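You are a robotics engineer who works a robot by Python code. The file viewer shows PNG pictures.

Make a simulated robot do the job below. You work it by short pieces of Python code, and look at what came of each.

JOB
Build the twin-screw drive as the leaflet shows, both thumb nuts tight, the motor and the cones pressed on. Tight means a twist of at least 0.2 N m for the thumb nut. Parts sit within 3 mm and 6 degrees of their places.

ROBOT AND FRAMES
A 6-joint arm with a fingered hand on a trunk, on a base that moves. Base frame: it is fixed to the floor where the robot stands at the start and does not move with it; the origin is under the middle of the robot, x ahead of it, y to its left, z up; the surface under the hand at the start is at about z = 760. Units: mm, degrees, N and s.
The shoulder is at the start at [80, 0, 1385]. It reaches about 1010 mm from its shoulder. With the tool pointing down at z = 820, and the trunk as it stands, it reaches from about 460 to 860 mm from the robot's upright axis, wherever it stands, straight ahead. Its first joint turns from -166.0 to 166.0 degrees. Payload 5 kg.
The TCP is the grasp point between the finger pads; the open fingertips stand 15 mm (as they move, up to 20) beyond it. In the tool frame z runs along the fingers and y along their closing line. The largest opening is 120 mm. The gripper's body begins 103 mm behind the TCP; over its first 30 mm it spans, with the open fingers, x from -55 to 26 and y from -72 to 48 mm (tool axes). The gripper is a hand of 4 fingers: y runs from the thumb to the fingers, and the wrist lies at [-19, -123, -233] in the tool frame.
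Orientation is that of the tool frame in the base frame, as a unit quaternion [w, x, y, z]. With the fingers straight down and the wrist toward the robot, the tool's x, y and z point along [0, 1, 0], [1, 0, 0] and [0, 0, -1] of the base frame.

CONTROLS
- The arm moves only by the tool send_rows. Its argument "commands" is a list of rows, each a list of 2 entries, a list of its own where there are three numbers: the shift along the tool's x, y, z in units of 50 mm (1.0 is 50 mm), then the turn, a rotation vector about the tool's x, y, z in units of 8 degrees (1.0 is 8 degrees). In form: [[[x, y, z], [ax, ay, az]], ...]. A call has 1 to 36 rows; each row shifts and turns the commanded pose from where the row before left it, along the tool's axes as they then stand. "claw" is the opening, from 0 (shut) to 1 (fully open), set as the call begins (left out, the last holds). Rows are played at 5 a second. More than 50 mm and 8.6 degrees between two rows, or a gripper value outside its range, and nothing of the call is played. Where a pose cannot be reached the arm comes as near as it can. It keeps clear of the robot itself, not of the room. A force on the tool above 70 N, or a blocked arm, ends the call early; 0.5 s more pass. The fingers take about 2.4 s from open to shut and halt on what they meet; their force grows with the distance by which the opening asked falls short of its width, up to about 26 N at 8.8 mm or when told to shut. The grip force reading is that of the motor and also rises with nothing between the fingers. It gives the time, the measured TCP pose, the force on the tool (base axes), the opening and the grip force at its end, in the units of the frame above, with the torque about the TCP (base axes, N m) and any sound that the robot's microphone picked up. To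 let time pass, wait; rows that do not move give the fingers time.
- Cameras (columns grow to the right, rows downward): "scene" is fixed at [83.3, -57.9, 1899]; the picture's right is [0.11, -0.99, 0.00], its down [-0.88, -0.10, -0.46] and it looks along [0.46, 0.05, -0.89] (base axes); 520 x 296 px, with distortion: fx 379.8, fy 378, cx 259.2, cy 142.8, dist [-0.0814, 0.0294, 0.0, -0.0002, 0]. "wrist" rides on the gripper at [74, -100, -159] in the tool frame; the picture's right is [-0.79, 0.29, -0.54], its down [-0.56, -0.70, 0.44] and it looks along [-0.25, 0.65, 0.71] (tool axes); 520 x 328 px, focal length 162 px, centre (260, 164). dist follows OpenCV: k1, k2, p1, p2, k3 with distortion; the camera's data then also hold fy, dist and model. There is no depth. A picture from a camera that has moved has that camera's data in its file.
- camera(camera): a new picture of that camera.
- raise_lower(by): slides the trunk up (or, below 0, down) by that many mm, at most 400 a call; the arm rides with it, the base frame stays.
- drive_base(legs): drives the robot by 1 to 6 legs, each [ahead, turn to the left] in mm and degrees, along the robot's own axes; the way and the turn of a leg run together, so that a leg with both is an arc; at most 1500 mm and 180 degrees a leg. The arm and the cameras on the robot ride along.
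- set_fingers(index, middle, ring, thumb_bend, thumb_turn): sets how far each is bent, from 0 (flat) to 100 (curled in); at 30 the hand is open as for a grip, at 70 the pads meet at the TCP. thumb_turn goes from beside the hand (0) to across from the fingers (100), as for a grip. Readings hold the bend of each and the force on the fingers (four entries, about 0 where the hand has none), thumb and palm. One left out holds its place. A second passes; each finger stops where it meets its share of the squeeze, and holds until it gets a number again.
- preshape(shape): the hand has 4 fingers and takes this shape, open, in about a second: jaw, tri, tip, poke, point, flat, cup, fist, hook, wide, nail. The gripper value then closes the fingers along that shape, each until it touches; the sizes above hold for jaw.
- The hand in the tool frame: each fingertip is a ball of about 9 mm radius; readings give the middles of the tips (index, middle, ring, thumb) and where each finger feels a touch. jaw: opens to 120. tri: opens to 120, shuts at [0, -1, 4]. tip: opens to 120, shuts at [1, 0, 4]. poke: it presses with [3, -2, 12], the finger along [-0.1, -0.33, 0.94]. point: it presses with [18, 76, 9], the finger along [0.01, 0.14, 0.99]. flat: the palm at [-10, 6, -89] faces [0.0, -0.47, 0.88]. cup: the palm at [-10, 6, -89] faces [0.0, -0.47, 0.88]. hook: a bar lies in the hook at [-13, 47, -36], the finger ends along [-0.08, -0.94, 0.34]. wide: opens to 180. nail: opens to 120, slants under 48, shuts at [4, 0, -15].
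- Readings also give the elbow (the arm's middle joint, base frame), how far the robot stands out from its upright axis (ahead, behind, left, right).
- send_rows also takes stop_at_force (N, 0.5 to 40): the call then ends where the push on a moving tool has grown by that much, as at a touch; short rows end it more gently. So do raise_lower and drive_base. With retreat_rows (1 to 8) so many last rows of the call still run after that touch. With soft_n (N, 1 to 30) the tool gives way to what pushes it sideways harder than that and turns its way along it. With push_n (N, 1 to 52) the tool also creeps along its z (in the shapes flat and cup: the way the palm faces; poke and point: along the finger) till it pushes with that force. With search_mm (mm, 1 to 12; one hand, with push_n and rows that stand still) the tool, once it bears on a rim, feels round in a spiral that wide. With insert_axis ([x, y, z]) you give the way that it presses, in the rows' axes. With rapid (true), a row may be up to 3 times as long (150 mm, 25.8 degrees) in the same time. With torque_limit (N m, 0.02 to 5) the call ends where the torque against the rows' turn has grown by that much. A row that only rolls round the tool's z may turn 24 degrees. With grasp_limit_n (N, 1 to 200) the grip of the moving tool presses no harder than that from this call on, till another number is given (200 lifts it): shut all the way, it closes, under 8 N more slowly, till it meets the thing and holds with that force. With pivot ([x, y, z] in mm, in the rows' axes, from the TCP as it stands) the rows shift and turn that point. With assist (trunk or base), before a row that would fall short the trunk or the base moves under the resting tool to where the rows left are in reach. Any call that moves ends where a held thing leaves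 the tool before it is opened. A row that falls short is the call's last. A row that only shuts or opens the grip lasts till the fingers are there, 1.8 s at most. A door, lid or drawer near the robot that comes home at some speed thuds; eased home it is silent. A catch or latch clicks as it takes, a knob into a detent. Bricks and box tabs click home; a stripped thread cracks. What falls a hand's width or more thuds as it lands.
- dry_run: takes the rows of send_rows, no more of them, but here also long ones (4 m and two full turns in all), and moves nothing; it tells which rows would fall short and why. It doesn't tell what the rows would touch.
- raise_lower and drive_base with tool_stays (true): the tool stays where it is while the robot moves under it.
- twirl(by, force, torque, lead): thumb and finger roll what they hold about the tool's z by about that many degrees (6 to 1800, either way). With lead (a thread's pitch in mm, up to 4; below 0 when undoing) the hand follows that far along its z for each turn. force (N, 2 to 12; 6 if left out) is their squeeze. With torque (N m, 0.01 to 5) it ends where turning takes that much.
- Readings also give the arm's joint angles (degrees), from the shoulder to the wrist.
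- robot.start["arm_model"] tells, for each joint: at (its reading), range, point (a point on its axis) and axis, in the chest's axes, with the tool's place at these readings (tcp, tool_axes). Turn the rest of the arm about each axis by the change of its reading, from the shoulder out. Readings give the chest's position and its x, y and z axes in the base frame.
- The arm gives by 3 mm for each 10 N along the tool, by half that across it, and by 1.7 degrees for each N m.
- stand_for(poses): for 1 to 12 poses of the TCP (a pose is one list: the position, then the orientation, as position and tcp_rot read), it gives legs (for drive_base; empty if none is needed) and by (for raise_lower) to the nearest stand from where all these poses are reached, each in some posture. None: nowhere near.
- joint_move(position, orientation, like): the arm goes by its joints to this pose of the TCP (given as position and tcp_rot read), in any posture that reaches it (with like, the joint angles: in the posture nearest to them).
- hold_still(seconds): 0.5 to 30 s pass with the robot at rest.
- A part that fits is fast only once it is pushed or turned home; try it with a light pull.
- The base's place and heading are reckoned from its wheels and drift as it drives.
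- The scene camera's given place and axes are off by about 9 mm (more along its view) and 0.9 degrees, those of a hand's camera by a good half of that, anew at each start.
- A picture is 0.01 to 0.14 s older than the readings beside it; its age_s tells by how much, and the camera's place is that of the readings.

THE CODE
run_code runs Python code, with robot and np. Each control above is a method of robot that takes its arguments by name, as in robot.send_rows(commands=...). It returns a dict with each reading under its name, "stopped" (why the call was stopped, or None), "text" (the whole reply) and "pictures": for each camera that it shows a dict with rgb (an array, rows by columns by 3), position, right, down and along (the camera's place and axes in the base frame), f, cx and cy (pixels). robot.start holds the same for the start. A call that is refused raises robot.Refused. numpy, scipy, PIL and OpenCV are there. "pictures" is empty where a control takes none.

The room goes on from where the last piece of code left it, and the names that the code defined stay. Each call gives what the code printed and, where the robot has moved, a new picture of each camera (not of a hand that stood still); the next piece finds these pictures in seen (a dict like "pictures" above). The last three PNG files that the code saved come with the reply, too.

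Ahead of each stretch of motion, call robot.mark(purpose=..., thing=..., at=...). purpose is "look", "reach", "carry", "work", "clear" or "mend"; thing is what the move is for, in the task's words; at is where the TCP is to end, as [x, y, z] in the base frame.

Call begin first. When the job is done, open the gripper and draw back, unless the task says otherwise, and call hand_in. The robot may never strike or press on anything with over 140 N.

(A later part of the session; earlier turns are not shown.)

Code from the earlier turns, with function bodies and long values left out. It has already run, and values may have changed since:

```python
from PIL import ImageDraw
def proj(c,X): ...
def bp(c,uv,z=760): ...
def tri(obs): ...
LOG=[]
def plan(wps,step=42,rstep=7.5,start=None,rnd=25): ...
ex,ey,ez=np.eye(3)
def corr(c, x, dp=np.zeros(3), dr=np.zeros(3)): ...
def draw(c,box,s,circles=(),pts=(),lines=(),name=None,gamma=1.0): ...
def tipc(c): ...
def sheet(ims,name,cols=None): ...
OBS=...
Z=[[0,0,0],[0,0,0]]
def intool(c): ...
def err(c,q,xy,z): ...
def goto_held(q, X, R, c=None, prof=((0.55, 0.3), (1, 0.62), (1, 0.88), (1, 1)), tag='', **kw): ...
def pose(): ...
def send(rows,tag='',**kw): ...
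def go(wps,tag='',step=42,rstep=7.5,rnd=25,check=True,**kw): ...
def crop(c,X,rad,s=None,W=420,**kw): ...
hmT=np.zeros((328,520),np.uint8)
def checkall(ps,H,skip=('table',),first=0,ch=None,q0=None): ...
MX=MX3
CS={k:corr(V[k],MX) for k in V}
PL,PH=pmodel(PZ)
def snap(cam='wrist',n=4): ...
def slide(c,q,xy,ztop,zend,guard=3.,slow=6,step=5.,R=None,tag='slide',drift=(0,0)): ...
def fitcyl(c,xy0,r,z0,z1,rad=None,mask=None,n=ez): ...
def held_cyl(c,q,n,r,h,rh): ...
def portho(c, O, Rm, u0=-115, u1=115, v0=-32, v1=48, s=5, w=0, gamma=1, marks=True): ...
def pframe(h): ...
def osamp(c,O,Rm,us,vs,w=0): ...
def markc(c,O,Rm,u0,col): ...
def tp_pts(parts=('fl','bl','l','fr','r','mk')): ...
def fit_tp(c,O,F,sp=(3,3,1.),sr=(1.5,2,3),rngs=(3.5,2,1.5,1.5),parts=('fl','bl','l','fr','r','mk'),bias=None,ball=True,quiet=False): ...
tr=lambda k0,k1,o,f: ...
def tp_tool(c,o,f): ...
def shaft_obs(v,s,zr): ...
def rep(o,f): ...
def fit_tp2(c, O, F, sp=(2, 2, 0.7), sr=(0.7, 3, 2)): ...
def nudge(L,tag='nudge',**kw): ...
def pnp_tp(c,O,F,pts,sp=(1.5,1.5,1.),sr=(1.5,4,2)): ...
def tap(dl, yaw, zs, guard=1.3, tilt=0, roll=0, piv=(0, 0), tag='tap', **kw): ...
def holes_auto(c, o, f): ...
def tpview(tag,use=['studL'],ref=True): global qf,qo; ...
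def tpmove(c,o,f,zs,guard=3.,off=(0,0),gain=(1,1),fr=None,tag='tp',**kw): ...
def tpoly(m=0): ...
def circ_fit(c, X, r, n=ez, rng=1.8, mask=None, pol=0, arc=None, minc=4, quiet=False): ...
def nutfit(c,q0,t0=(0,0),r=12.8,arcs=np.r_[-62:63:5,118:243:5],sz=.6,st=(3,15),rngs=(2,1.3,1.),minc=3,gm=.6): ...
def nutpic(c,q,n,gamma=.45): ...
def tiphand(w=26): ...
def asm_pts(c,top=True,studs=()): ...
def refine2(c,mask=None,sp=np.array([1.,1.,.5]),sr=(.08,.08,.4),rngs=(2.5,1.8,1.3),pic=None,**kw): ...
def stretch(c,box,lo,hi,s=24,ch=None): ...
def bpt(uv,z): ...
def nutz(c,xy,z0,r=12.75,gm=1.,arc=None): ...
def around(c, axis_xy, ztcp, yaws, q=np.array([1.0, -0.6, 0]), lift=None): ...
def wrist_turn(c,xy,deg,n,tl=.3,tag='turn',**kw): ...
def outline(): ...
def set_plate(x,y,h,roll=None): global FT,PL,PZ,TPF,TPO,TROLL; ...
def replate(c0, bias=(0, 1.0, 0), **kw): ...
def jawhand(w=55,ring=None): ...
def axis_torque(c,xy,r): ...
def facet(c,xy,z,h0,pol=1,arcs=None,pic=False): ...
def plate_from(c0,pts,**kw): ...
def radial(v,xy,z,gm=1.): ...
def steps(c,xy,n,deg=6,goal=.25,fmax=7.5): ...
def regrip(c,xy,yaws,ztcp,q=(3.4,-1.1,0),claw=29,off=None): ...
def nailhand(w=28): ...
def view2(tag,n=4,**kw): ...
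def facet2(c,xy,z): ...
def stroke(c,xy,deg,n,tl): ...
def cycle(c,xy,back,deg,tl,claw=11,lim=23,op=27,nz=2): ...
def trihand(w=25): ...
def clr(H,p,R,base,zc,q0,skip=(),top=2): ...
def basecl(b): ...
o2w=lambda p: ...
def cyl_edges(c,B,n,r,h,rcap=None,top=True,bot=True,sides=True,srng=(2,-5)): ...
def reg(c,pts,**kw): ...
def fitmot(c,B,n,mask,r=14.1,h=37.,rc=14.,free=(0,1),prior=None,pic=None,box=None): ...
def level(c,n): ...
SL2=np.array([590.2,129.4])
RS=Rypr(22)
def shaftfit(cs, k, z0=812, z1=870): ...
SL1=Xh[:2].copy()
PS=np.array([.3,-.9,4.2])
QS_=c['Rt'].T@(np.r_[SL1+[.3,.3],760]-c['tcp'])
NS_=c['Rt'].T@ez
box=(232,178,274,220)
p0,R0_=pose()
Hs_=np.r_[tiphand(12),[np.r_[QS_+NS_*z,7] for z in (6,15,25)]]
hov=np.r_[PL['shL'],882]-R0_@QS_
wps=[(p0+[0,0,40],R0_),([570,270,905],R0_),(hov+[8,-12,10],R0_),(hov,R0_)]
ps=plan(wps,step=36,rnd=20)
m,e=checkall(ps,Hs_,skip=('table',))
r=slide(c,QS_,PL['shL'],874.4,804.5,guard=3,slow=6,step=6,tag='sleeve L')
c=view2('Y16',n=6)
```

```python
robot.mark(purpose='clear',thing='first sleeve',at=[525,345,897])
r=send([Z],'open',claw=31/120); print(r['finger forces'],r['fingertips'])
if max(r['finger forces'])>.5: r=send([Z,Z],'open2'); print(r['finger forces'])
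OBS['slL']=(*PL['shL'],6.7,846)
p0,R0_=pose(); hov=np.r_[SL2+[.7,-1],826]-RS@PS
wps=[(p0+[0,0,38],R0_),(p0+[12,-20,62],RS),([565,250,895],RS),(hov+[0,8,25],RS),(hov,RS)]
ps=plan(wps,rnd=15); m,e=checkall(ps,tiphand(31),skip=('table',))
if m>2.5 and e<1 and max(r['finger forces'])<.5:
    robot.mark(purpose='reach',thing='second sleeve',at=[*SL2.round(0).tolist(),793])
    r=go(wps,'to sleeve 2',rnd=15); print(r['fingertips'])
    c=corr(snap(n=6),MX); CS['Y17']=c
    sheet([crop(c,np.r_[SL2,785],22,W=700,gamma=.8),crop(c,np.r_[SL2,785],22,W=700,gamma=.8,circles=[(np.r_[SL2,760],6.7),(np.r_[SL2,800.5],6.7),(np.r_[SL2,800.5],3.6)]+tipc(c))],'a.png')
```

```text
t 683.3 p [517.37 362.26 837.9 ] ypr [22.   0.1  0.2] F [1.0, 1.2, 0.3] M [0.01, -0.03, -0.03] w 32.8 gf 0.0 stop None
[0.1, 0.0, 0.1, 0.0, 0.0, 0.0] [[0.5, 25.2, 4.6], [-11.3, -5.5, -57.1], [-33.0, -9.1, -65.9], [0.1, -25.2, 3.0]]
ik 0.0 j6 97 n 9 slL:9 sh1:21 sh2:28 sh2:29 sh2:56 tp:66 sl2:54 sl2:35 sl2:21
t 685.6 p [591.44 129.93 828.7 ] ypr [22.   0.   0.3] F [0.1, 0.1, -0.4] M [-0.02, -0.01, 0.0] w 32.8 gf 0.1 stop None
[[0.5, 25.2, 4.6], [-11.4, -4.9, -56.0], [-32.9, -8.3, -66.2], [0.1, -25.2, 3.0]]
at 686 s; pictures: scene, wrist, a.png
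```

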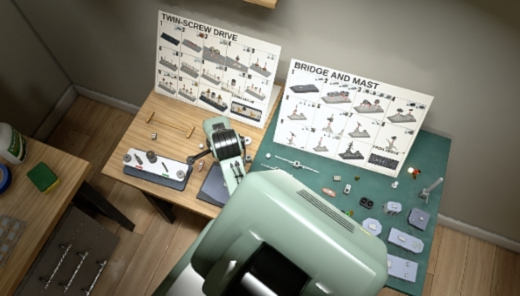

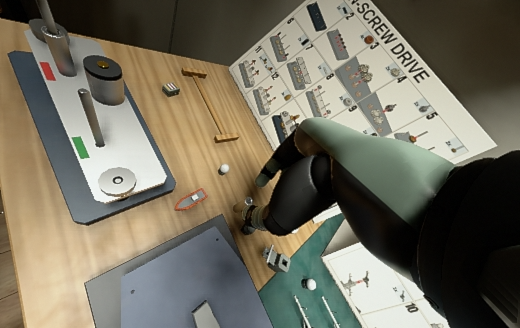

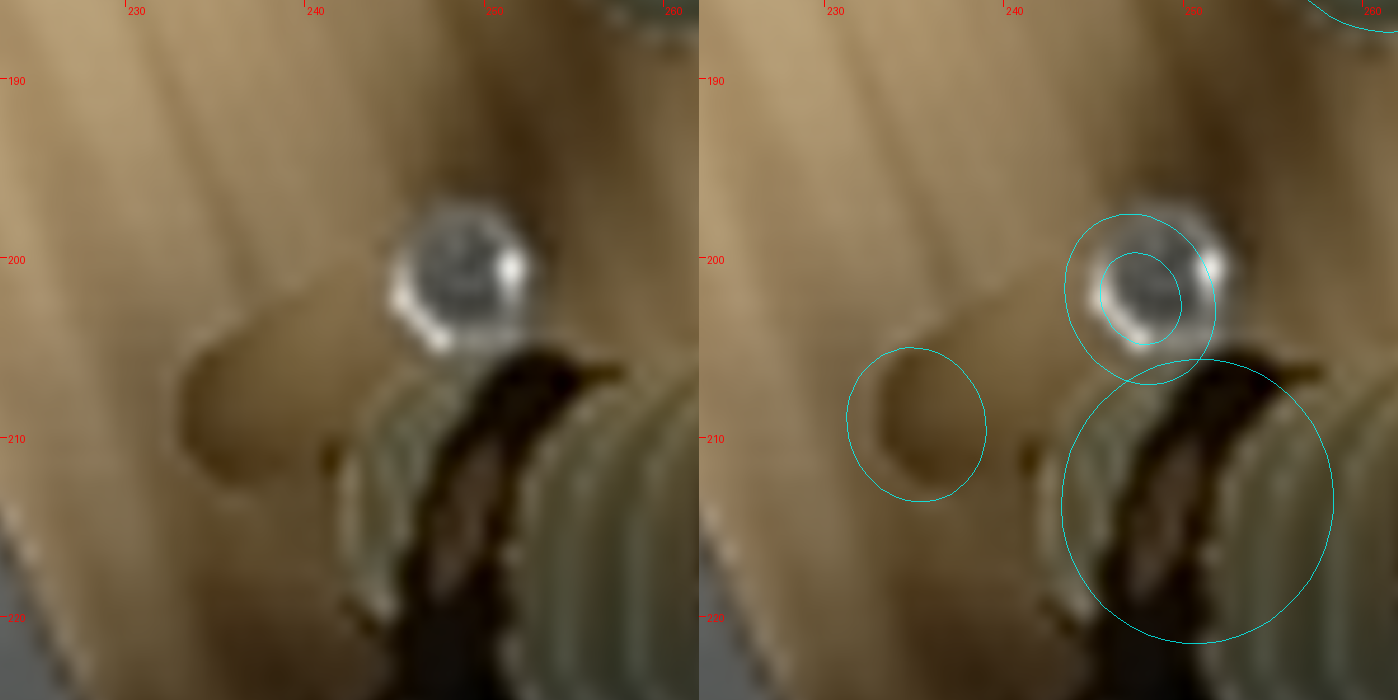

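```python
sheet([crop(CS[t],np.r_[SL2,785],22,W=400,gamma=.8) for t in ('Y7','Y11','Y12','Y13','Y15','Y16')],'a.png',3)
Xo=circ_fit(c,bp(c,(248.8,201.0),800.5),6.4,pol=-1,rng=1.2,arc=np.arange(-70,170,8.)); Xb=circ_fit(c,np.r_[Xo[:2],760],6.6,pol=1,rng=1.2,arc=np.arange(90,230,8.)); print(Xo,Xb)
k=refine2(c,sp=np.array([2,2,.7]),rngs=(3.5,2.5,1.8,1.3)); CS['Y17r']=k
shaftfit([(CS[t],hmT) for t in ('Y16','Y17r')],'shR')
```

```text
circle [-0.34 -0.33] 29 0.2
circle [ 0.32 -0.87] 18 0.03
[592.57315266 129.17065641 800.5       ] [592.89540561 128.29714674 760.        ]
refine2 [-0.73  0.13  0.07  0.06  0.2   0.07] 269 med px 0.12 sd [0.13 0.12 0.28]
shR [-0.06 -0.28  0.   -0.4  -0.14] 116 sd [0.09 0.23 0.07 0.16 0.03]
at 686 s; pictures: a.png
```

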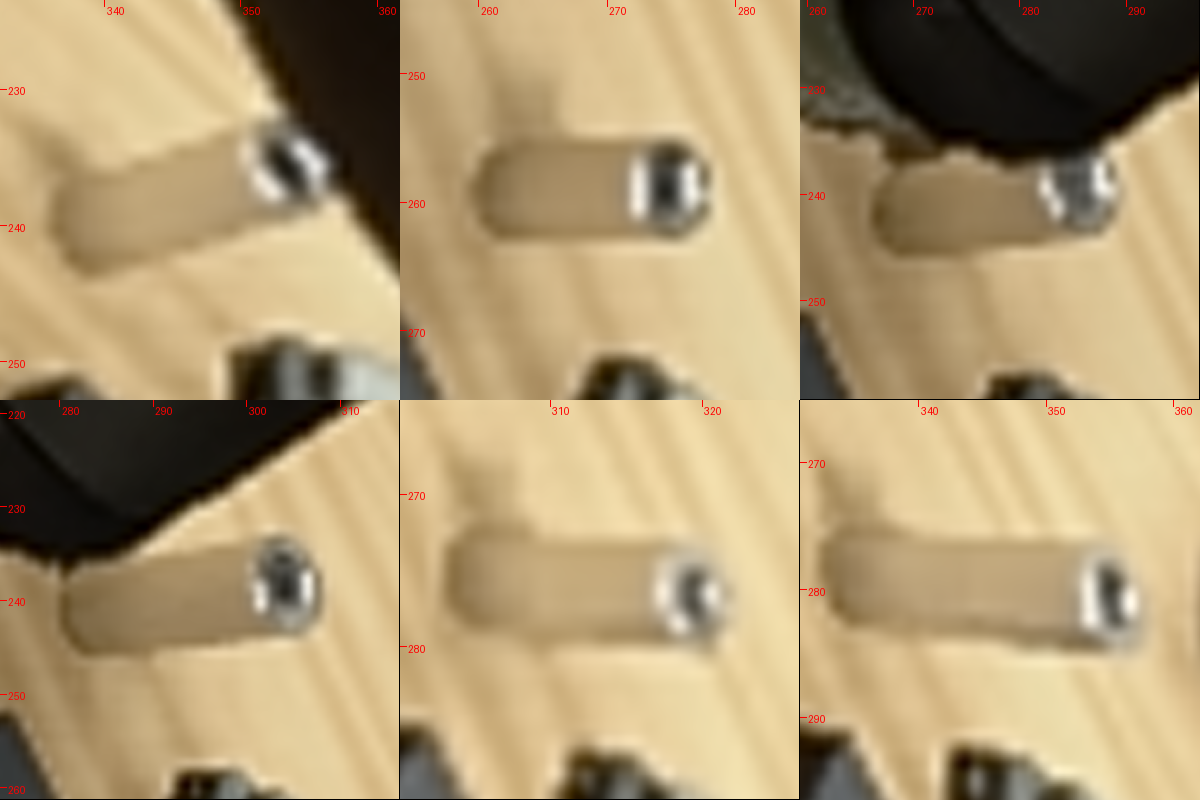

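```python
SL2=np.array([592.9,129.0]); PS=np.array([.5,-.7,4.2])
r=goto_held(PS,np.r_[SL2,788.5],pose()[1],c,prof=((.6,.2),(1,.5),(1,.8),(1,1),(1,1)),tag='down',stop_at_force=4); print(r['fingertips'],r['finger forces'])
c=corr(snap(n=6),MX); CS['Y18']=c
Xo=circ_fit(c,np.r_[SL2,800.5],6.4,pol=0,rng=1.4); Xb=circ_fit(c,np.r_[SL2,760],6.6,pol=1,rng=1.4,arc=np.arange(90,230,8.)); print(Xo,Xb,c['Rt'].T@(np.r_[Xo[:2],788.5]-c['tcp']),c['Rt'].T@(Xb-c['tcp']))
sheet([crop(c,np.r_[SL2,785],22,W=700,gamma=.8),crop(c,np.r_[SL2,785],22,W=700,gamma=.8,circles=[(np.r_[SL2,760],6.7),(np.r_[SL2,800.5],6.7),(np.r_[SL2,800.5],3.6)]+tipc(c))],'a.png'); print(c['Rt'].T@(np.r_[SL2,788.5]-c['tcp']))
```

```text
t 687.4 p [596.11 128.32 793.1 ] ypr [22.   0.1  0.1] F [-0.7, -0.3, -0.4] M [0.0, -0.01, 0.01] w 32.8 gf 0.1 stop None
[[0.5, 25.2, 4.6], [-11.4, -4.9, -56.0], [-32.9, -8.3, -66.2], [0.1, -25.2, 3.0]] [0.0, 0.1, 0.0, 0.0, 0.0, 0.1]
circle [ 0.47 -0.49] 38 0.26
circle [-0.5  -0.27] 16 0.11
[593.36626491 128.5099986  800.5       ] [592.39906298 128.72826033 760.        ] [ 0.86174921 -2.64310886  4.06016284] [ 1.30502949 -3.37552162 32.5638435 ]
[ 1.49102743 -2.89092484  4.06359952]
at 687 s; pictures: scene, wrist, a.png
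```

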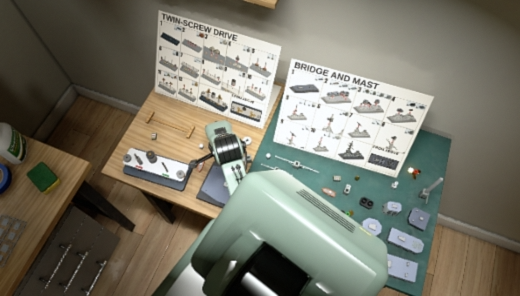

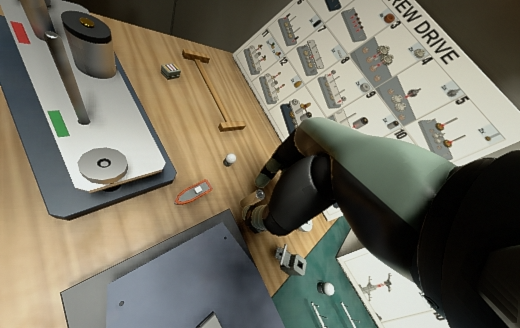

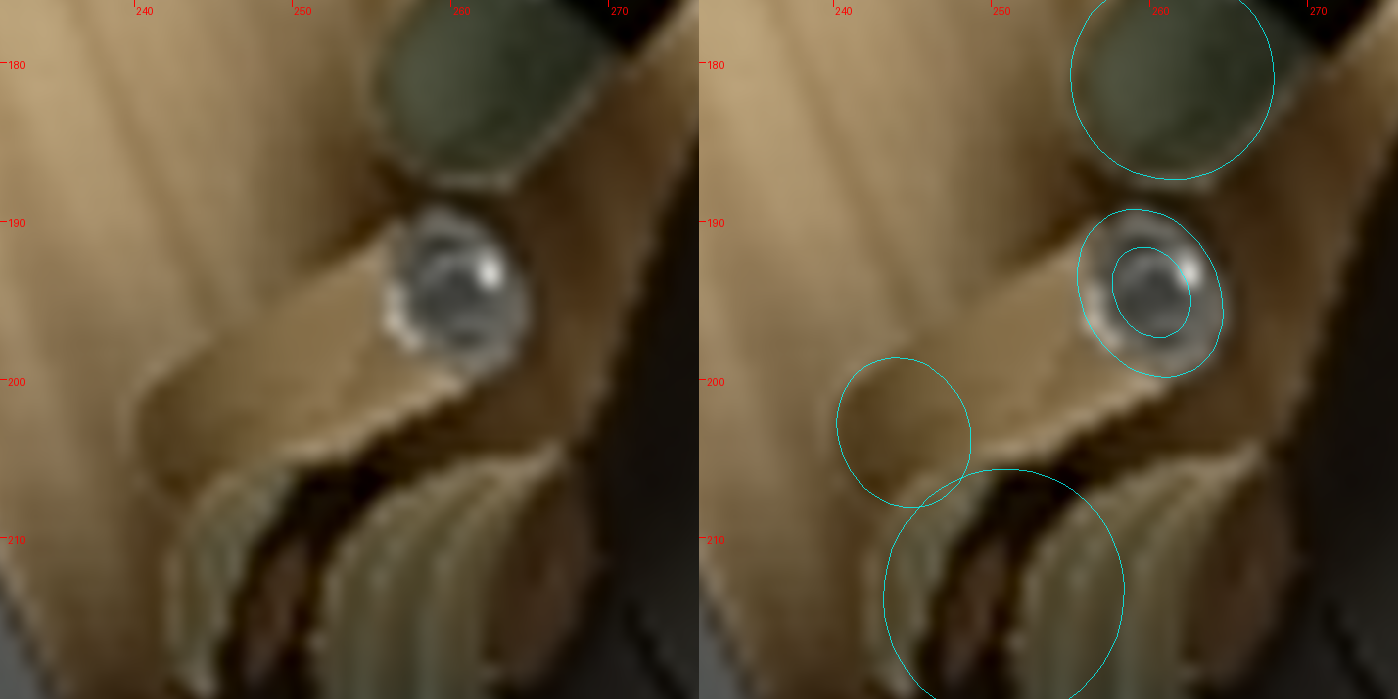

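```python
r=send([[[.7/50,-2.1/50,0],[0,0,0]],Z,Z,Z],'grip sleeve 2',claw=6/120,grasp_limit_n=10); print(r['fingertips'],r['finger forces'],r.get('touch'))
c=corr(snap(n=6),MX); CS['Y19']=c
QS2=c['Rt'].T@(np.r_[SL2+[0,-.2],760]-c['tcp']); NS2=c['Rt'].T@ez; print(QS2,NS2)
sheet([draw(intool(c),box,16,gamma=.8),draw(intool(c),box,16,gamma=.8,circles=[(QS2,6.7,NS2),(QS2+40.5*NS2,6.7,NS2),(QS2+40.5*NS2,3.5,NS2)])],'a.png')
```

```text
t 688.7 p [591.51 128.53 793.6 ] ypr [22.   0.1  0.1] F [-0.7, -0.3, 0.7] M [0.01, 0.0, 0.0] w 10.0 gf 10.0 stop None
[[2.1, 13.8, 4.4], [-11.4, -4.9, -56.0], [-32.9, -8.3, -66.2], [0.0, -14.8, 4.1]] [1.2, 0.0, 0.0, 0.0, 1.2, 0.0] [[1.4, 5.2, 4.5], None, None, [1.3, -5.7, 4.1]]
[-0.2635557   0.70528267 32.64711583] [ 0.00427962 -0.0008654  -0.9999789 ]
at 689 s; pictures: scene, wrist, a.png
```

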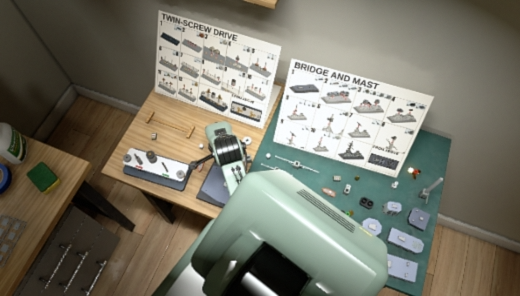

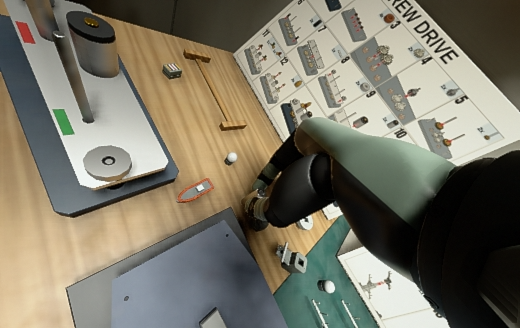

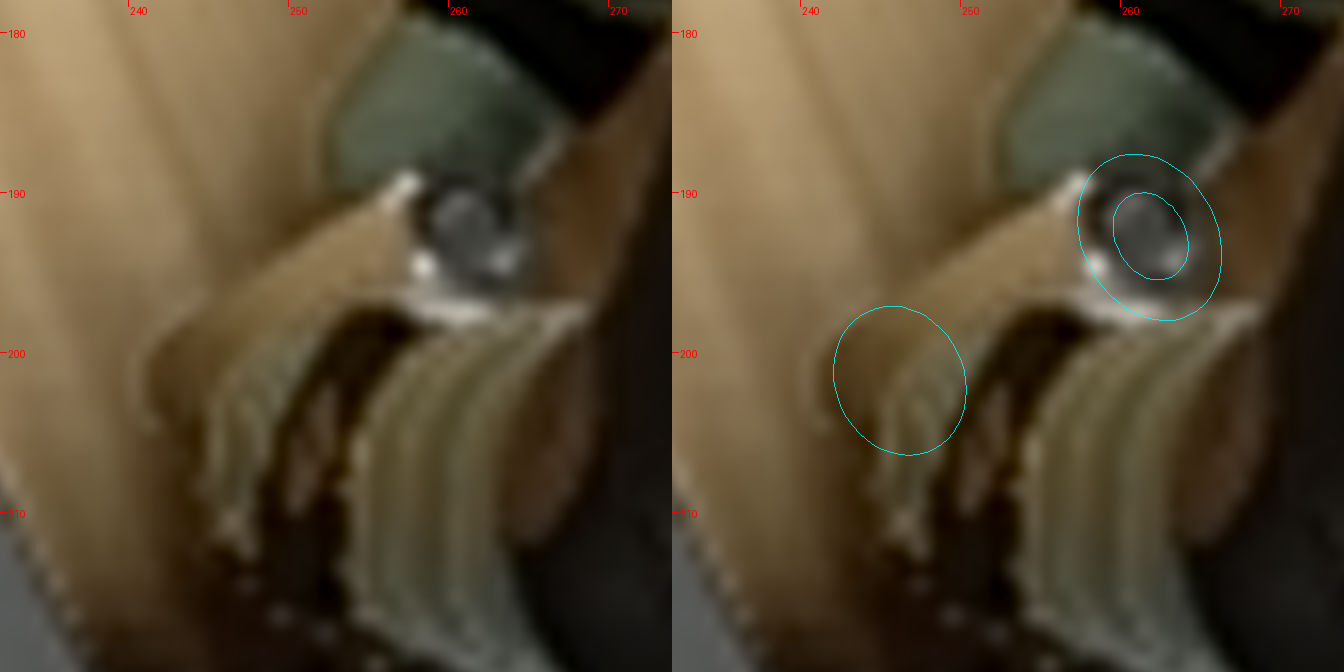

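```python
r=send([Z,Z],'settle'); print(r['fingertips'],r['finger forces'],r.get('touch'))
c=corr(snap(n=6),MX); CS['Y20']=c
ct=intool(c); QS2=np.array([1.1,.1,32.9]); NS2=c['Rt'].T@ez
Xb=circ_fit(ct,QS2,6.6,n=NS2,pol=1,rng=1.4,arc=np.arange(-60,70,8.)); print(Xb)
Xb1=circ_fit(intool(CS['Y14']),QS_,6.6,n=NS_,pol=1,rng=1.4,arc=np.arange(-60,70,8.)); print(Xb1,QS_)
sheet([draw(ct,box,16,gamma=.8),draw(ct,box,16,gamma=.8,circles=[(QS2,6.7,NS2),(QS2+40.5*NS2,6.7,NS2),(QS2+40.5*NS2,3.5,NS2)])],'a.png')
```

```text
t 689.6 p [591.51 128.53 793.6 ] ypr [22.   0.1  0.1] F [0.4, 1.0, 0.3] M [0.03, 0.0, 0.0] w 9.0 gf 9.3 stop None
[[2.9, 12.0, 5.4], [-10.7, -4.6, -66.6], [-33.1, -7.5, -75.4], [0.0, -13.5, 3.5]] [8.3, 0.0, 0.0, 0.1, 8.3, 0.0] [[0.5, 6.2, 4.2], None, None, [0.7, -5.7, 4.2]]
circle [-0.88  1.15] 17 0.12
[ 0.22323304 -1.04626913 32.89718746]
circle [-0.62  1.  ] 17 0.09
[ 0.23998455 -1.6557894  33.68453829] [ 0.86203916 -0.65394822 33.68253827]
at 690 s; pictures: scene, wrist, a.png
```

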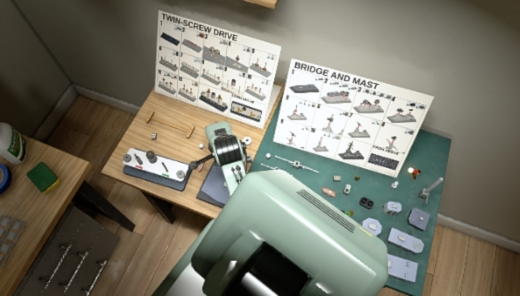

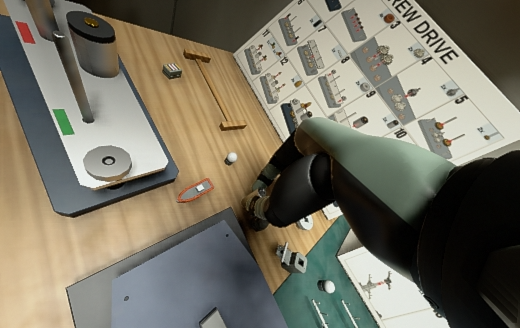

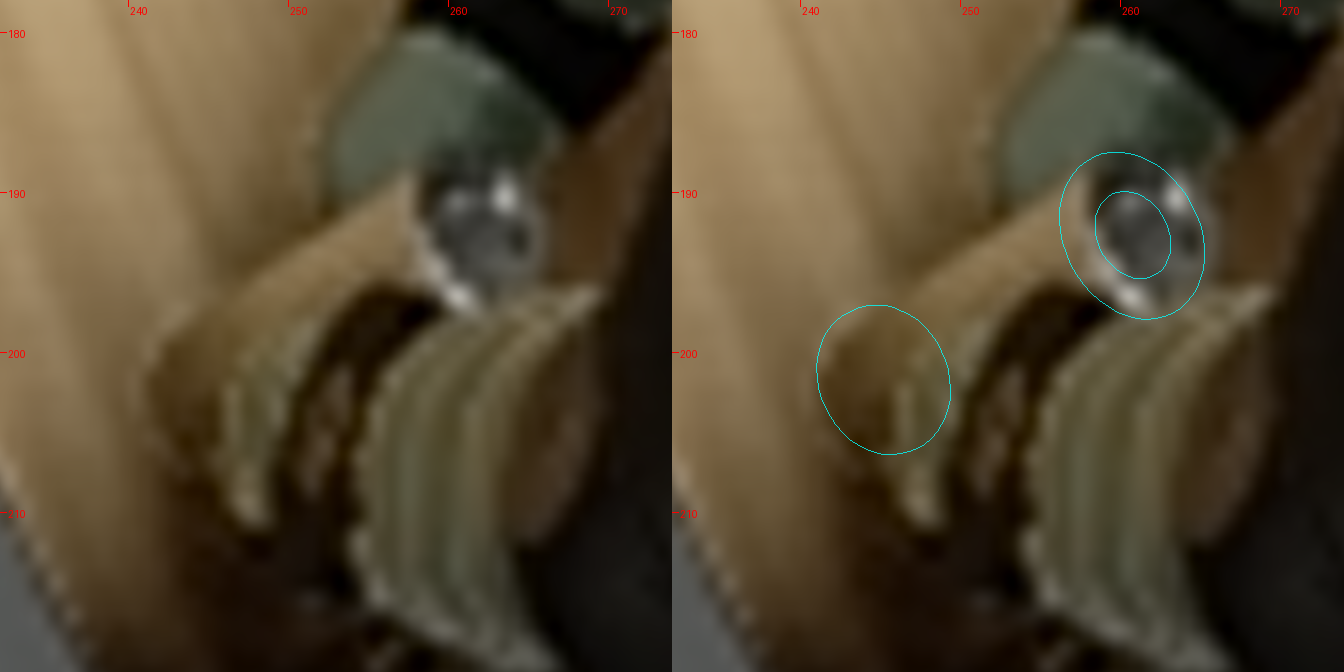

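```python
OBS.pop('sl2',None); p0,R0_=pose(); QS2=np.array([.85,-.05,32.9])
hov=np.r_[PL['shR'],882]-R0_@QS2
wps=[(p0+[0,0,45],R0_),([545,205,905],R0_),(hov+[8,-12,9],R0_),(hov,R0_)]
ps=plan(wps,step=36,rnd=20); m,e=checkall(ps,Hs_,skip=('table',))
if m>5 and e<1:
    robot.mark(purpose='carry',thing='second sleeve',at=(np.r_[PL['shR'],805]-R0_@QS2).round(0).tolist())
    r=go(wps,'carry sleeve 2',step=36,rnd=20); print(r['fingertips'],r['finger forces'],r.get('touch'))
    c=view2('Y21',n=8)
    sheet([draw(intool(c),box,16,gamma=.8),draw(intool(c),box,16,gamma=.8,circles=[(QS2,6.7,NS2),(QS2+40.5*NS2,6.7,NS2),(QS2+40.5*NS2,3.5,NS2)])],'a.png')
    draw(c,(190,150,290,240),10,gamma=.8,name='b.png',circles=[(np.r_[PL['shR'],874.4],3),(np.r_[PL['shR'],805],3)])
    print(err(c,QS2,PL['shR'],874.4))
```

```text
ik 0.0 j6 105 n 9 sbox:16 sbox:36 deck:47 tp:61 tp:62 sh2:54 sh2:27 sh2:12 sh2:5
t 691.8 p [497.99 270.48 914.7 ] ypr [22.   0.1  0.1] F [0.2, -0.1, 0.2] M [-0.02, -0.04, -0.01] w 8.9 gf 8.8 stop None
[[2.9, 12.0, 5.4], [-10.9, -2.8, -68.8], [-32.6, -4.5, -77.7], [0.2, -14.0, 2.9]] [7.9, 0.1, 0.0, 0.0, 8.0, 0.0] [[2.9, 6.1, 4.0], None, None, [0.6, -5.8, 3.8]]
refine2 [-0.64 -0.07  0.05  0.01  0.02  0.11] 153 med px 0.13 sd [0.25 0.28 0.42]
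[ 0.11198665  0.96787584 -7.20494204]
at 692 s; pictures: scene, wrist, a.png, b.png
```

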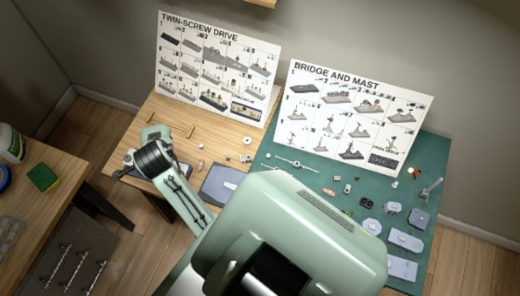

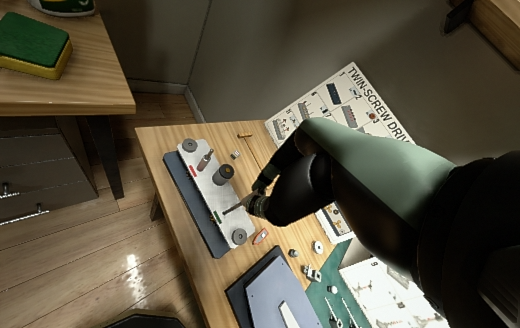

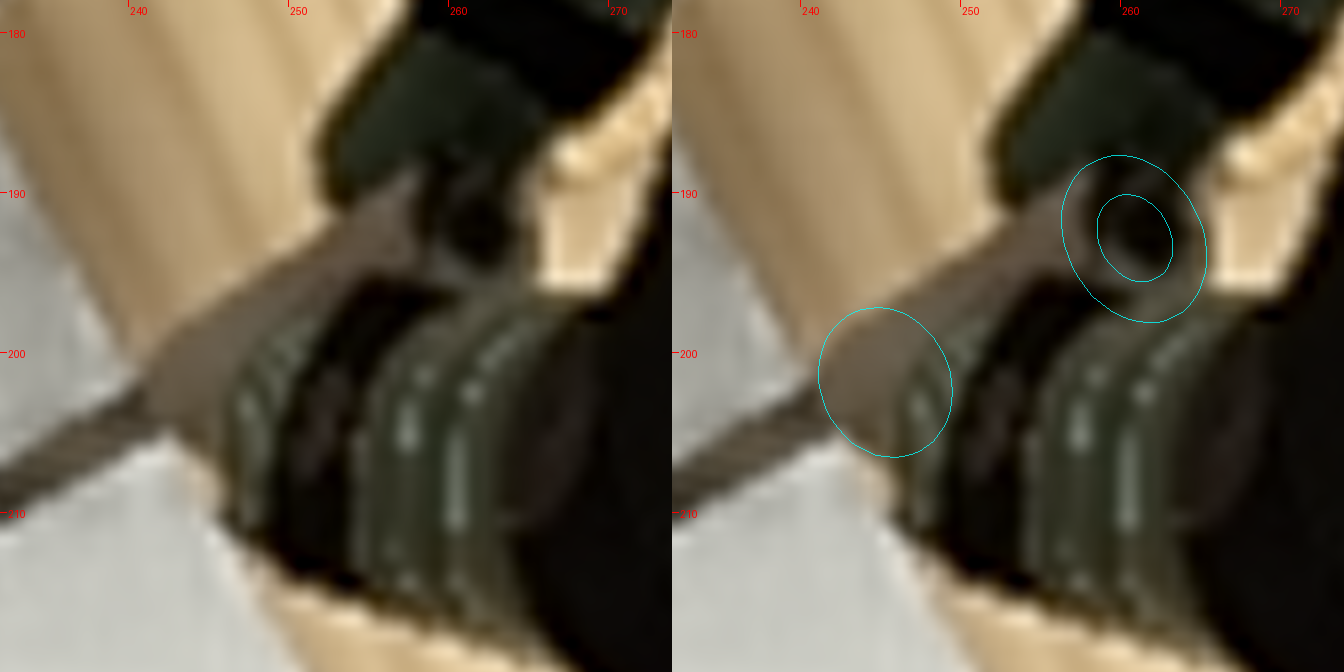

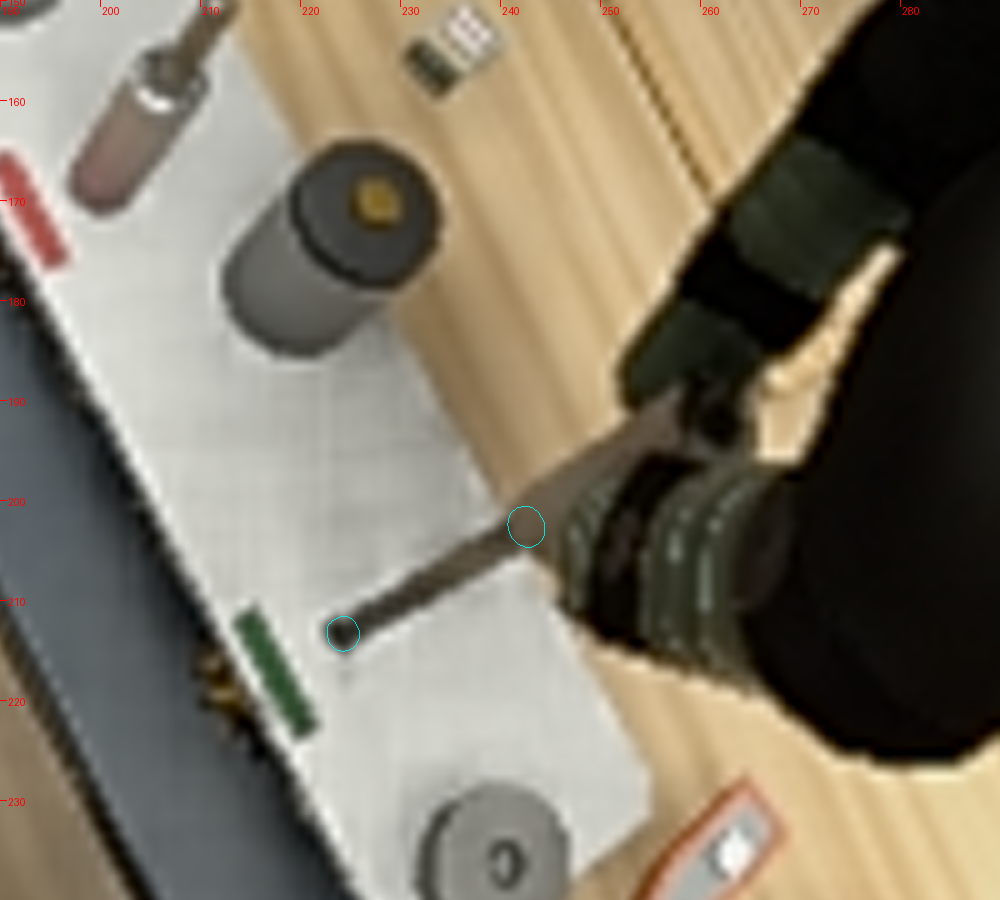

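```python
r=slide(c,QS2,PL['shR'],874.4,804.5,guard=3,slow=6,step=6,tag='sleeve R',drift=(-.9,.2))
c=view2('Y22',n=6); print(err(c,QS2,PL['shR'],805.1),'raw z',(pose()[0]+pose()[1]@QS2)[2])
sheet([draw(intool(c),(222,168,284,230),11,gamma=.8),draw(intool(c),(222,168,284,230),11,gamma=.8,circles=[(QS2,6.7,NS2),(QS2+40.5*NS2,6.7,NS2)])],'a.png')
```

```text
offset [ 0.11  0.97 -7.2 ]
t 695.6 p [497.43 272.09 838.  ] ypr [22.   0.1  0.2] F [0.8, 0.7, 1.0] M [-0.01, -0.02, 0.0] w 8.9 gf 8.8 stop None
[[1.9, 6.4, 4.8], None, None, [1.6, -5.6, 2.8]] [7.4, 0.0, 0.1, 0.0, 7.0, 0.0]
refine2 [-1.45  0.36  0.55  0.02  0.01 -0.05] 124 med px 0.1 sd [0.18 0.2  0.3 ]
[ 1.06911126 -0.1570109   0.00099942] raw z 805.1013575330692
at 696 s; pictures: scene, wrist, a.png
```

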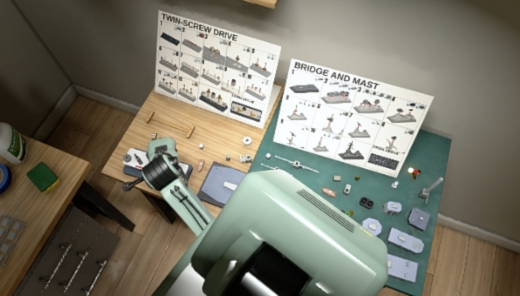

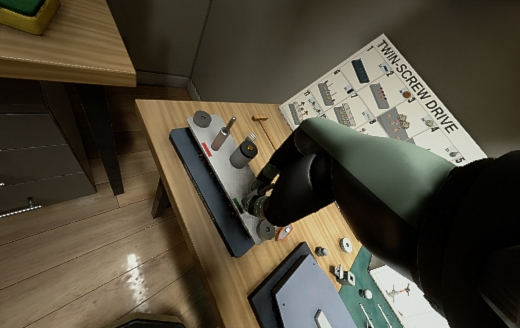

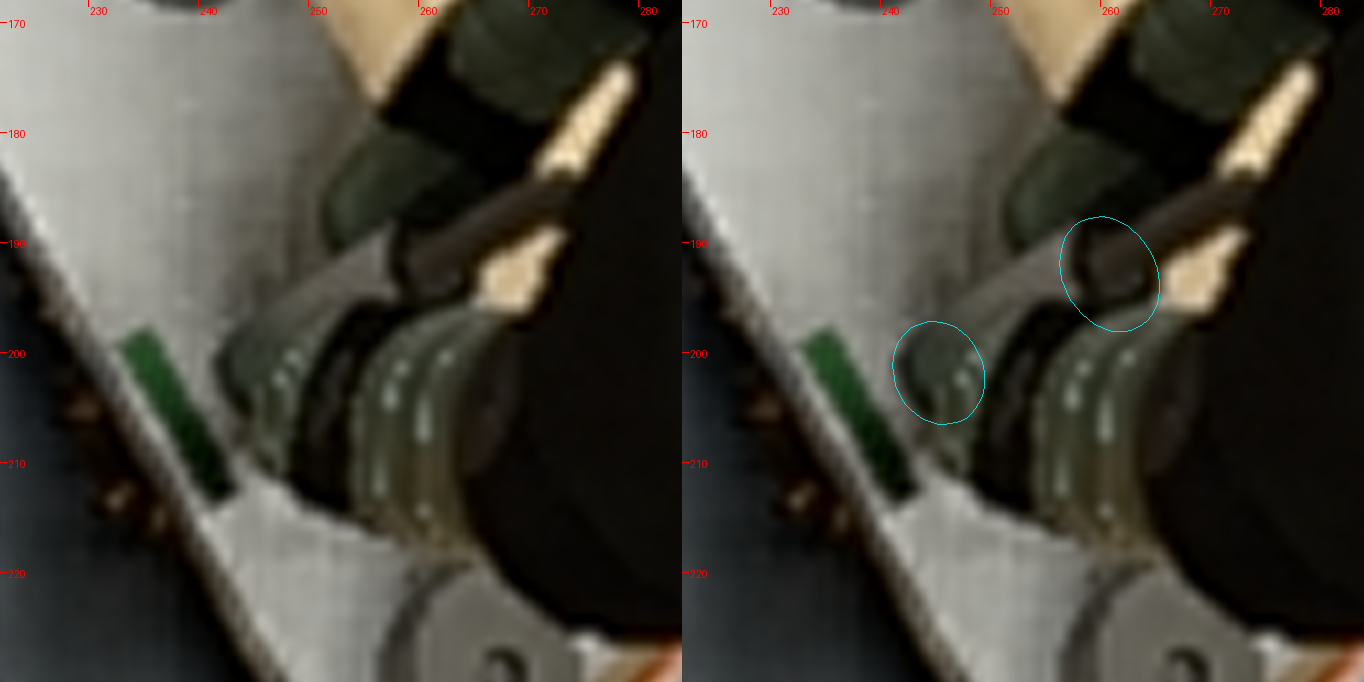

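```python
RED=np.array([595.7,-515.8]); GRN=np.array([429.6,-293.6])
for nm,P,fn in (('red',RED,'a.png'),('green',GRN,'b.png')):
    L=[]
    for k_,cc in CS.items():
        if 'dist' in cc: continue
        u=proj(cc,np.r_[P,770])
        if 8<u[0]<512 and 8<u[1]<320 and hmT[int(u[1]),int(u[0])]==0: L.append((round(np.linalg.norm(cc['position']-np.r_[P,770])),k_))
    L=sorted(L)[:8]; print(nm,L); ims=[]
    for d_,k_ in L:
        I=crop(CS[k_],np.r_[P,770],34,W=400,gamma=.7,circles=[(np.r_[P,776],7.5)]); ImageDraw.Draw(I).text((5,385),k_,fill=(255,0,0)); ims.append(I)
    sheet(ims,fn,4)
```

```text
red [(220, 'X2'), (222, 'X3'), (226, 'U'), (229, 'P'), (241, 'Y3'), (253, 'O'), (265, 'X'), (318, 'V2')]
green [(194, 'V3'), (212, 'V1'), (229, 'V4'), (501, 'W0'), (638, 'U34'), (638, 'U35'), (655, 'A'), (656, 'U25')]
at 696 s; pictures: a.png, b.png
```

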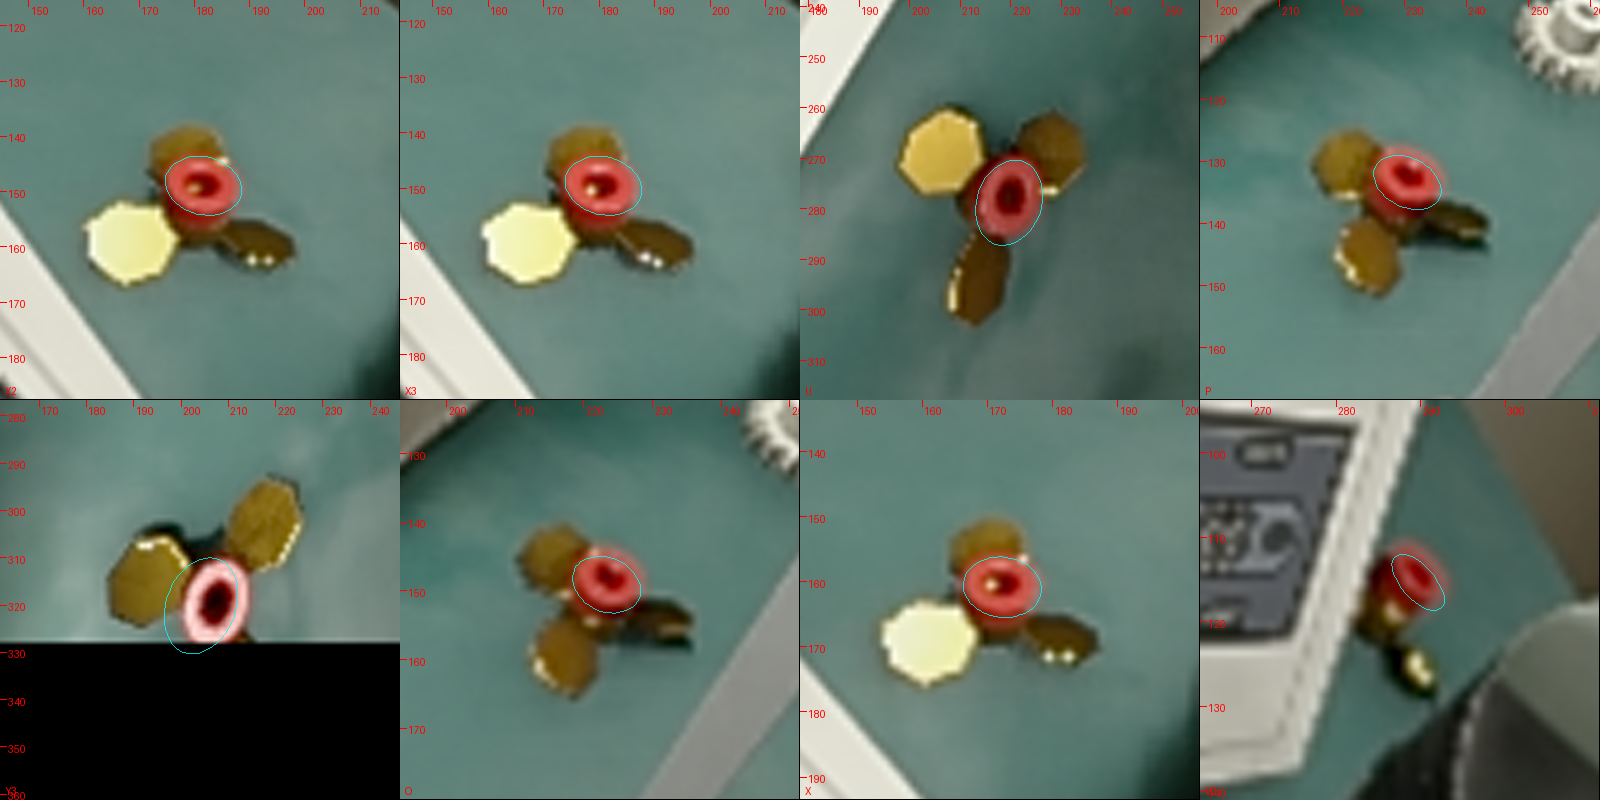

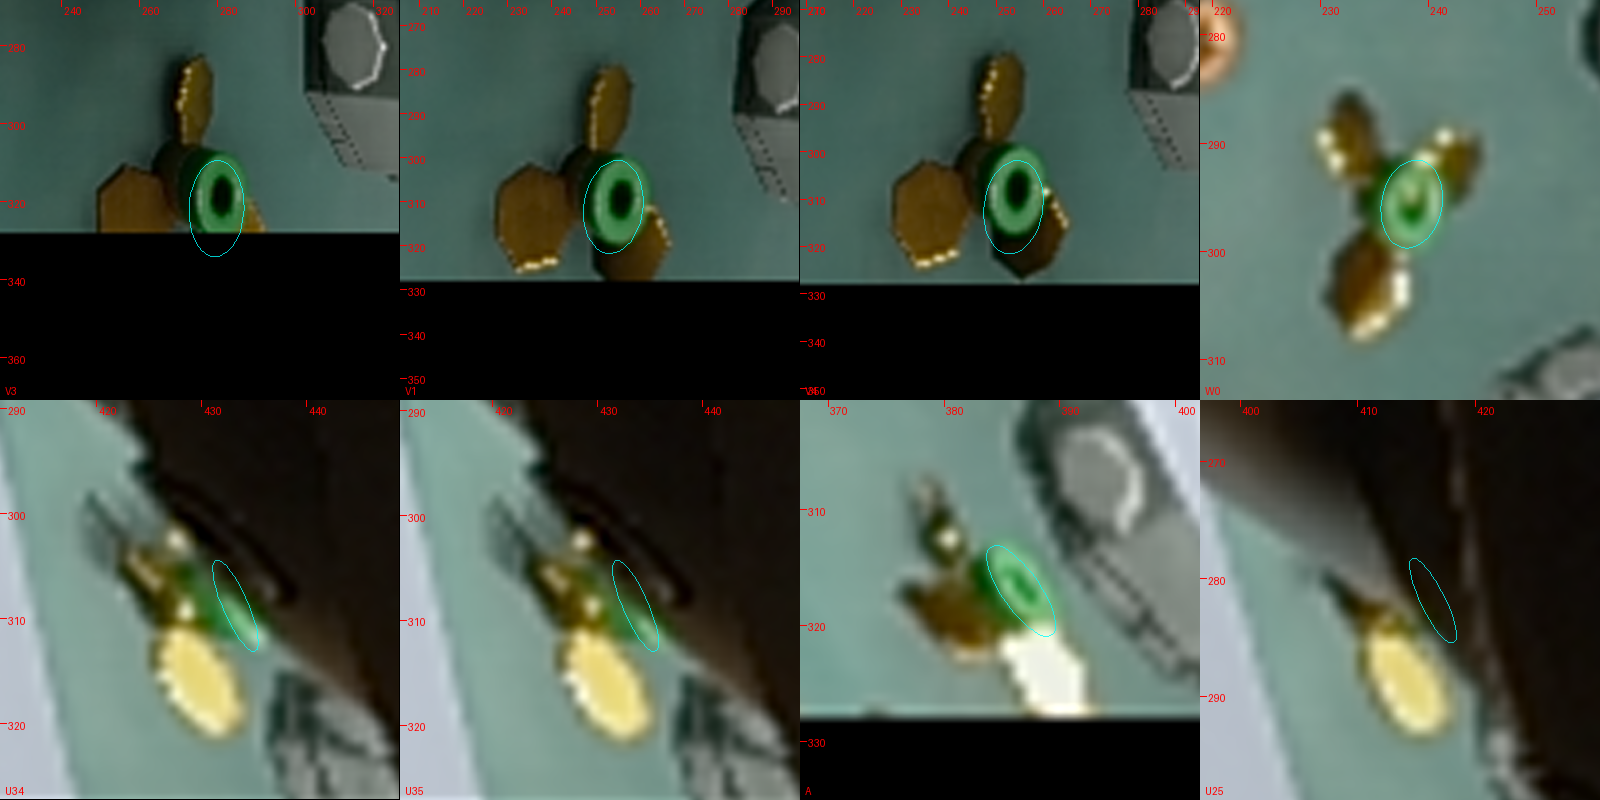

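```python
last=None
for i,(t,r_) in enumerate(LOG):
    if r_.get('touch') and r_.get('shape')=='nail':
        key=(round(r_['grip_width']/3),)
        if key!=last or i%9==0: print(i,t,r_['position'][2],r_['grip_width'],r_['finger_force'],r_['fingertips'][0],r_['fingertips'][3],r_['touch'][0],r_['touch'][3],r_['finger forces'][0])
        last=key
X,res=tri([(CS['X2'],(181.4,148.8)),(CS['U'],(221,277.5)),(CS['P'],(230.8,132.3)),(CS['O'],(223.8,147.8)),(CS['X'],(172.4,160.6))]); print(X,res)
X,res=tri([(CS['V1'],(255,309.3)),(CS['V4'],(254.8,308)),(CS['W0'],(238.4,295.7)),(CS['A'],(386.5,316.7))]); print(X,res)
sheet([crop(CS[k_],np.r_[RED,768],26,W=750,gamma=.6) for k_ in ('X2','U','P','V2')],'a.png',2)
```

```text
7 touch 755.1 27.2 0.0 [3.6, 22.9, -14.7] [3.0, -23.9, -17.1] [8.9, 17.0, -5.7] None 3.4
8 shut 755.5 9.0 4.7 [6.5, 12.1, -15.2] [3.2, -16.3, -17.0] [5.2, 5.9, -9.8] [3.9, -10.2, -11.6] 5.1
9 lift 785.5 8.3 4.8 [6.5, 12.1, -15.2] [3.2, -16.3, -17.0] [4.2, 4.7, -8.1] [3.1, -9.6, -7.6] 3.8
18 w3 756.6 26.5 0.1 [4.5, 21.9, -14.6] [3.0, -23.2, -16.5] [8.4, 17.3, -5.4] None 0.3
20 w3 752.6 10.3 5.5 [5.2, 13.4, -14.7] [3.8, -17.2, -16.6] [5.3, 6.3, -11.1] [4.1, -9.4, -11.8] 4.1
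26 w2 755.2 24.3 0.0 [4.0, 20.6, -15.6] [3.0, -22.2, -16.6] [9.6, 16.2, -4.8] None 1.8
27 w2 755.1 24.3 0.0 [4.0, 20.6, -15.6] [3.0, -22.2, -16.6] [9.4, 15.8, -4.9] None 2.7
28 w2 754.7 9.3 5.2 [4.9, 11.9, -14.3] [3.5, -16.8, -17.0] [5.4, 6.1, -9.9] [4.5, -10.3, -11.7] 5.1
30 M 802.4 7.0 5.3 [5.2, 11.0, -14.3] [2.9, -17.7, -15.9] [3.7, 4.5, -7.7] [3.4, -10.7, -7.1] 4.5
31 ins 795.9 7.6 5.1 [5.2, 11.0, -14.3] [2.9, -17.7, -15.9] [4.1, 6.0, -7.8] [3.7, -11.2, -7.2] 3.9
32 ins 793.0 7.5 3.2 [5.2, 11.0, -14.3] [2.9, -17.7, -15.9] [5.0, 5.1, -7.2] [4.7, -10.7, -6.5] 2.5
39 w4 753.8 23.9 0.1 [4.6, 21.5, -14.5] [2.5, -22.7, -16.4] None [-2.3, -14.1, -6.2] 0.0
40 w4 753.8 7.2 5.3 [5.5, 11.3, -13.8] [3.0, -16.8, -16.8] [6.2, 4.8, -9.8] [5.0, -10.0, -8.8] 4.8
45 ins 771.7 5.5 5.1 [5.2, 11.8, -13.9] [3.1, -16.1, -14.9] [6.6, 5.4, -7.3] [6.8, -10.0, -7.0] 5.9
194 pinch 808.1 19.6 4.7 [4.3, 18.0, -15.1] [3.2, -21.4, -16.4] [5.0, 11.7, -10.5] [3.6, -14.1, -10.9] 4.1
198 hold 807.6 19.5 4.5 [4.3, 18.0, -15.1] [0.9, -19.8, -17.3] [2.3, 11.8, -10.3] [3.7, -13.3, -11.0] 4.5
199 press 807.2 19.9 4.8 [4.3, 18.0, -15.1] [0.9, -19.8, -17.3] [3.2, 11.7, -9.6] [3.5, -14.1, -10.2] 6.4
203 turn 799.9 18.9 17.9 [5.6, 17.1, -14.7] [0.0, -20.2, -17.2] [4.1, 11.1, -14.7] [1.7, -14.5, -17.2] 15.4
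207 step 800.8 18.2 15.4 [3.9, 16.8, -15.2] [4.9, -20.9, -17.0] [1.9, 11.4, -14.8] [3.0, -13.2, -17.2] 16.9
209 grip 799.2 19.9 22.4 [4.3, 18.0, -15.7] [3.0, -20.9, -17.3] [5.5, 11.9, -15.9] [3.1, -13.4, -17.3] 16.7
210 step 799.4 19.3 22.1 [4.3, 18.0, -15.7] [2.0, -20.0, -17.7] [4.9, 12.2, -16.5] [1.8, -13.6, -16.9] 16.2
211 step 799.0 19.9 21.8 [4.3, 18.0, -15.7] [1.0, -19.9, -16.6] [4.7, 12.1, -16.0] [2.0, -13.2, -16.9] 16.5
216 step 801.0 19.6 22.3 [3.6, 17.8, -16.2] [1.0, -19.9, -17.4] [4.1, 12.8, -15.6] [2.8, -13.6, -17.7] 20.5
220 grip 800.2 19.2 24.7 [3.9, 19.1, -15.1] [2.4, -20.0, -16.6] [3.6, 12.5, -14.6] [1.7, -14.4, -17.1] 21.4
225 step 800.4 18.6 22.1 [4.7, 17.0, -15.5] [0.2, -20.0, -17.7] [3.8, 12.2, -15.2] [1.8, -13.4, -16.6] 22.6
230 grip 754.8 23.9 10.2 [3.7, 18.8, -16.3] [2.3, -22.2, -17.8] [5.0, 11.7, -17.0] [3.1, -13.7, -18.0] 4.5
231 lift 797.5 19.7 10.0 [4.2, 18.9, -13.8] [2.1, -21.1, -16.9] [4.6, 12.0, -14.6] [1.5, -12.6, -16.9] 9.1
233 ins 805.6 19.0 10.1 [3.7, 18.3, -15.0] [3.2, -21.2, -16.2] [3.0, 11.4, -14.5] [3.1, -13.9, -15.8] 7.5
234 follow 804.6 19.0 9.8 [3.6, 17.5, -14.7] [3.2, -21.2, -16.2] [3.5, 10.8, -14.9] [2.8, -13.9, -15.9] 7.6
237 grip 799.8 15.5 14.0 [4.1, 15.4, -15.7] [3.1, -19.6, -16.8] [4.6, 11.2, -15.0] [3.1, -13.0, -16.8] 11.9
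239 open 800.6 27.9 0.0 [3.2, 23.2, -15.0] [2.4, -24.8, -17.0] None [3.9, -14.6, -17.3] 0.0
241 grip 800.4 18.6 22.3 [4.7, 17.1, -16.6] [2.3, -18.5, -17.6] [4.7, 9.8, -15.6] [2.8, -14.3, -17.2] 19.0
243 open 800.4 27.6 0.2 [3.9, 23.3, -15.1] [2.7, -23.5, -16.6] None [3.5, -14.1, -17.0] 0.0
245 grip 801.2 18.3 21.8 [5.7, 17.6, -14.9] [2.5, -21.2, -17.6] [5.2, 10.9, -14.9] [1.8, -14.6, -16.3] 19.6
249 grip 798.9 13.0 16.7 [6.3, 12.0, -17.1] [4.1, -17.0, -17.6] [3.7, 9.3, -14.3] [2.5, -13.3, -17.4] 20.5
255 grip 800.1 19.3 22.6 [5.3, 17.6, -15.6] [3.1, -20.5, -17.6] [4.8, 12.2, -14.9] [2.1, -14.5, -16.6] 19.4
261 step 800.7 18.8 23.1 [6.3, 16.5, -16.2] [2.3, -21.0, -16.2] [4.8, 10.7, -14.9] [3.0, -13.7, -16.3] 21.2
[ 596.28212255 -515.56225656  777.52117362] [array([-0.01, -0.63]), array([-0.87,  0.63]), array([ 0.05, -0.  ]), array([-0.17,  0.31]), array([-0.39, -0.35])]
[ 429.19782578 -295.64492894  774.19074889] [array([-0.24, -0.46]), array([-0.45,  1.37]), array([0.41, 0.31]), array([-0.22,  0.03])]
at 696 s; pictures: a.png
```

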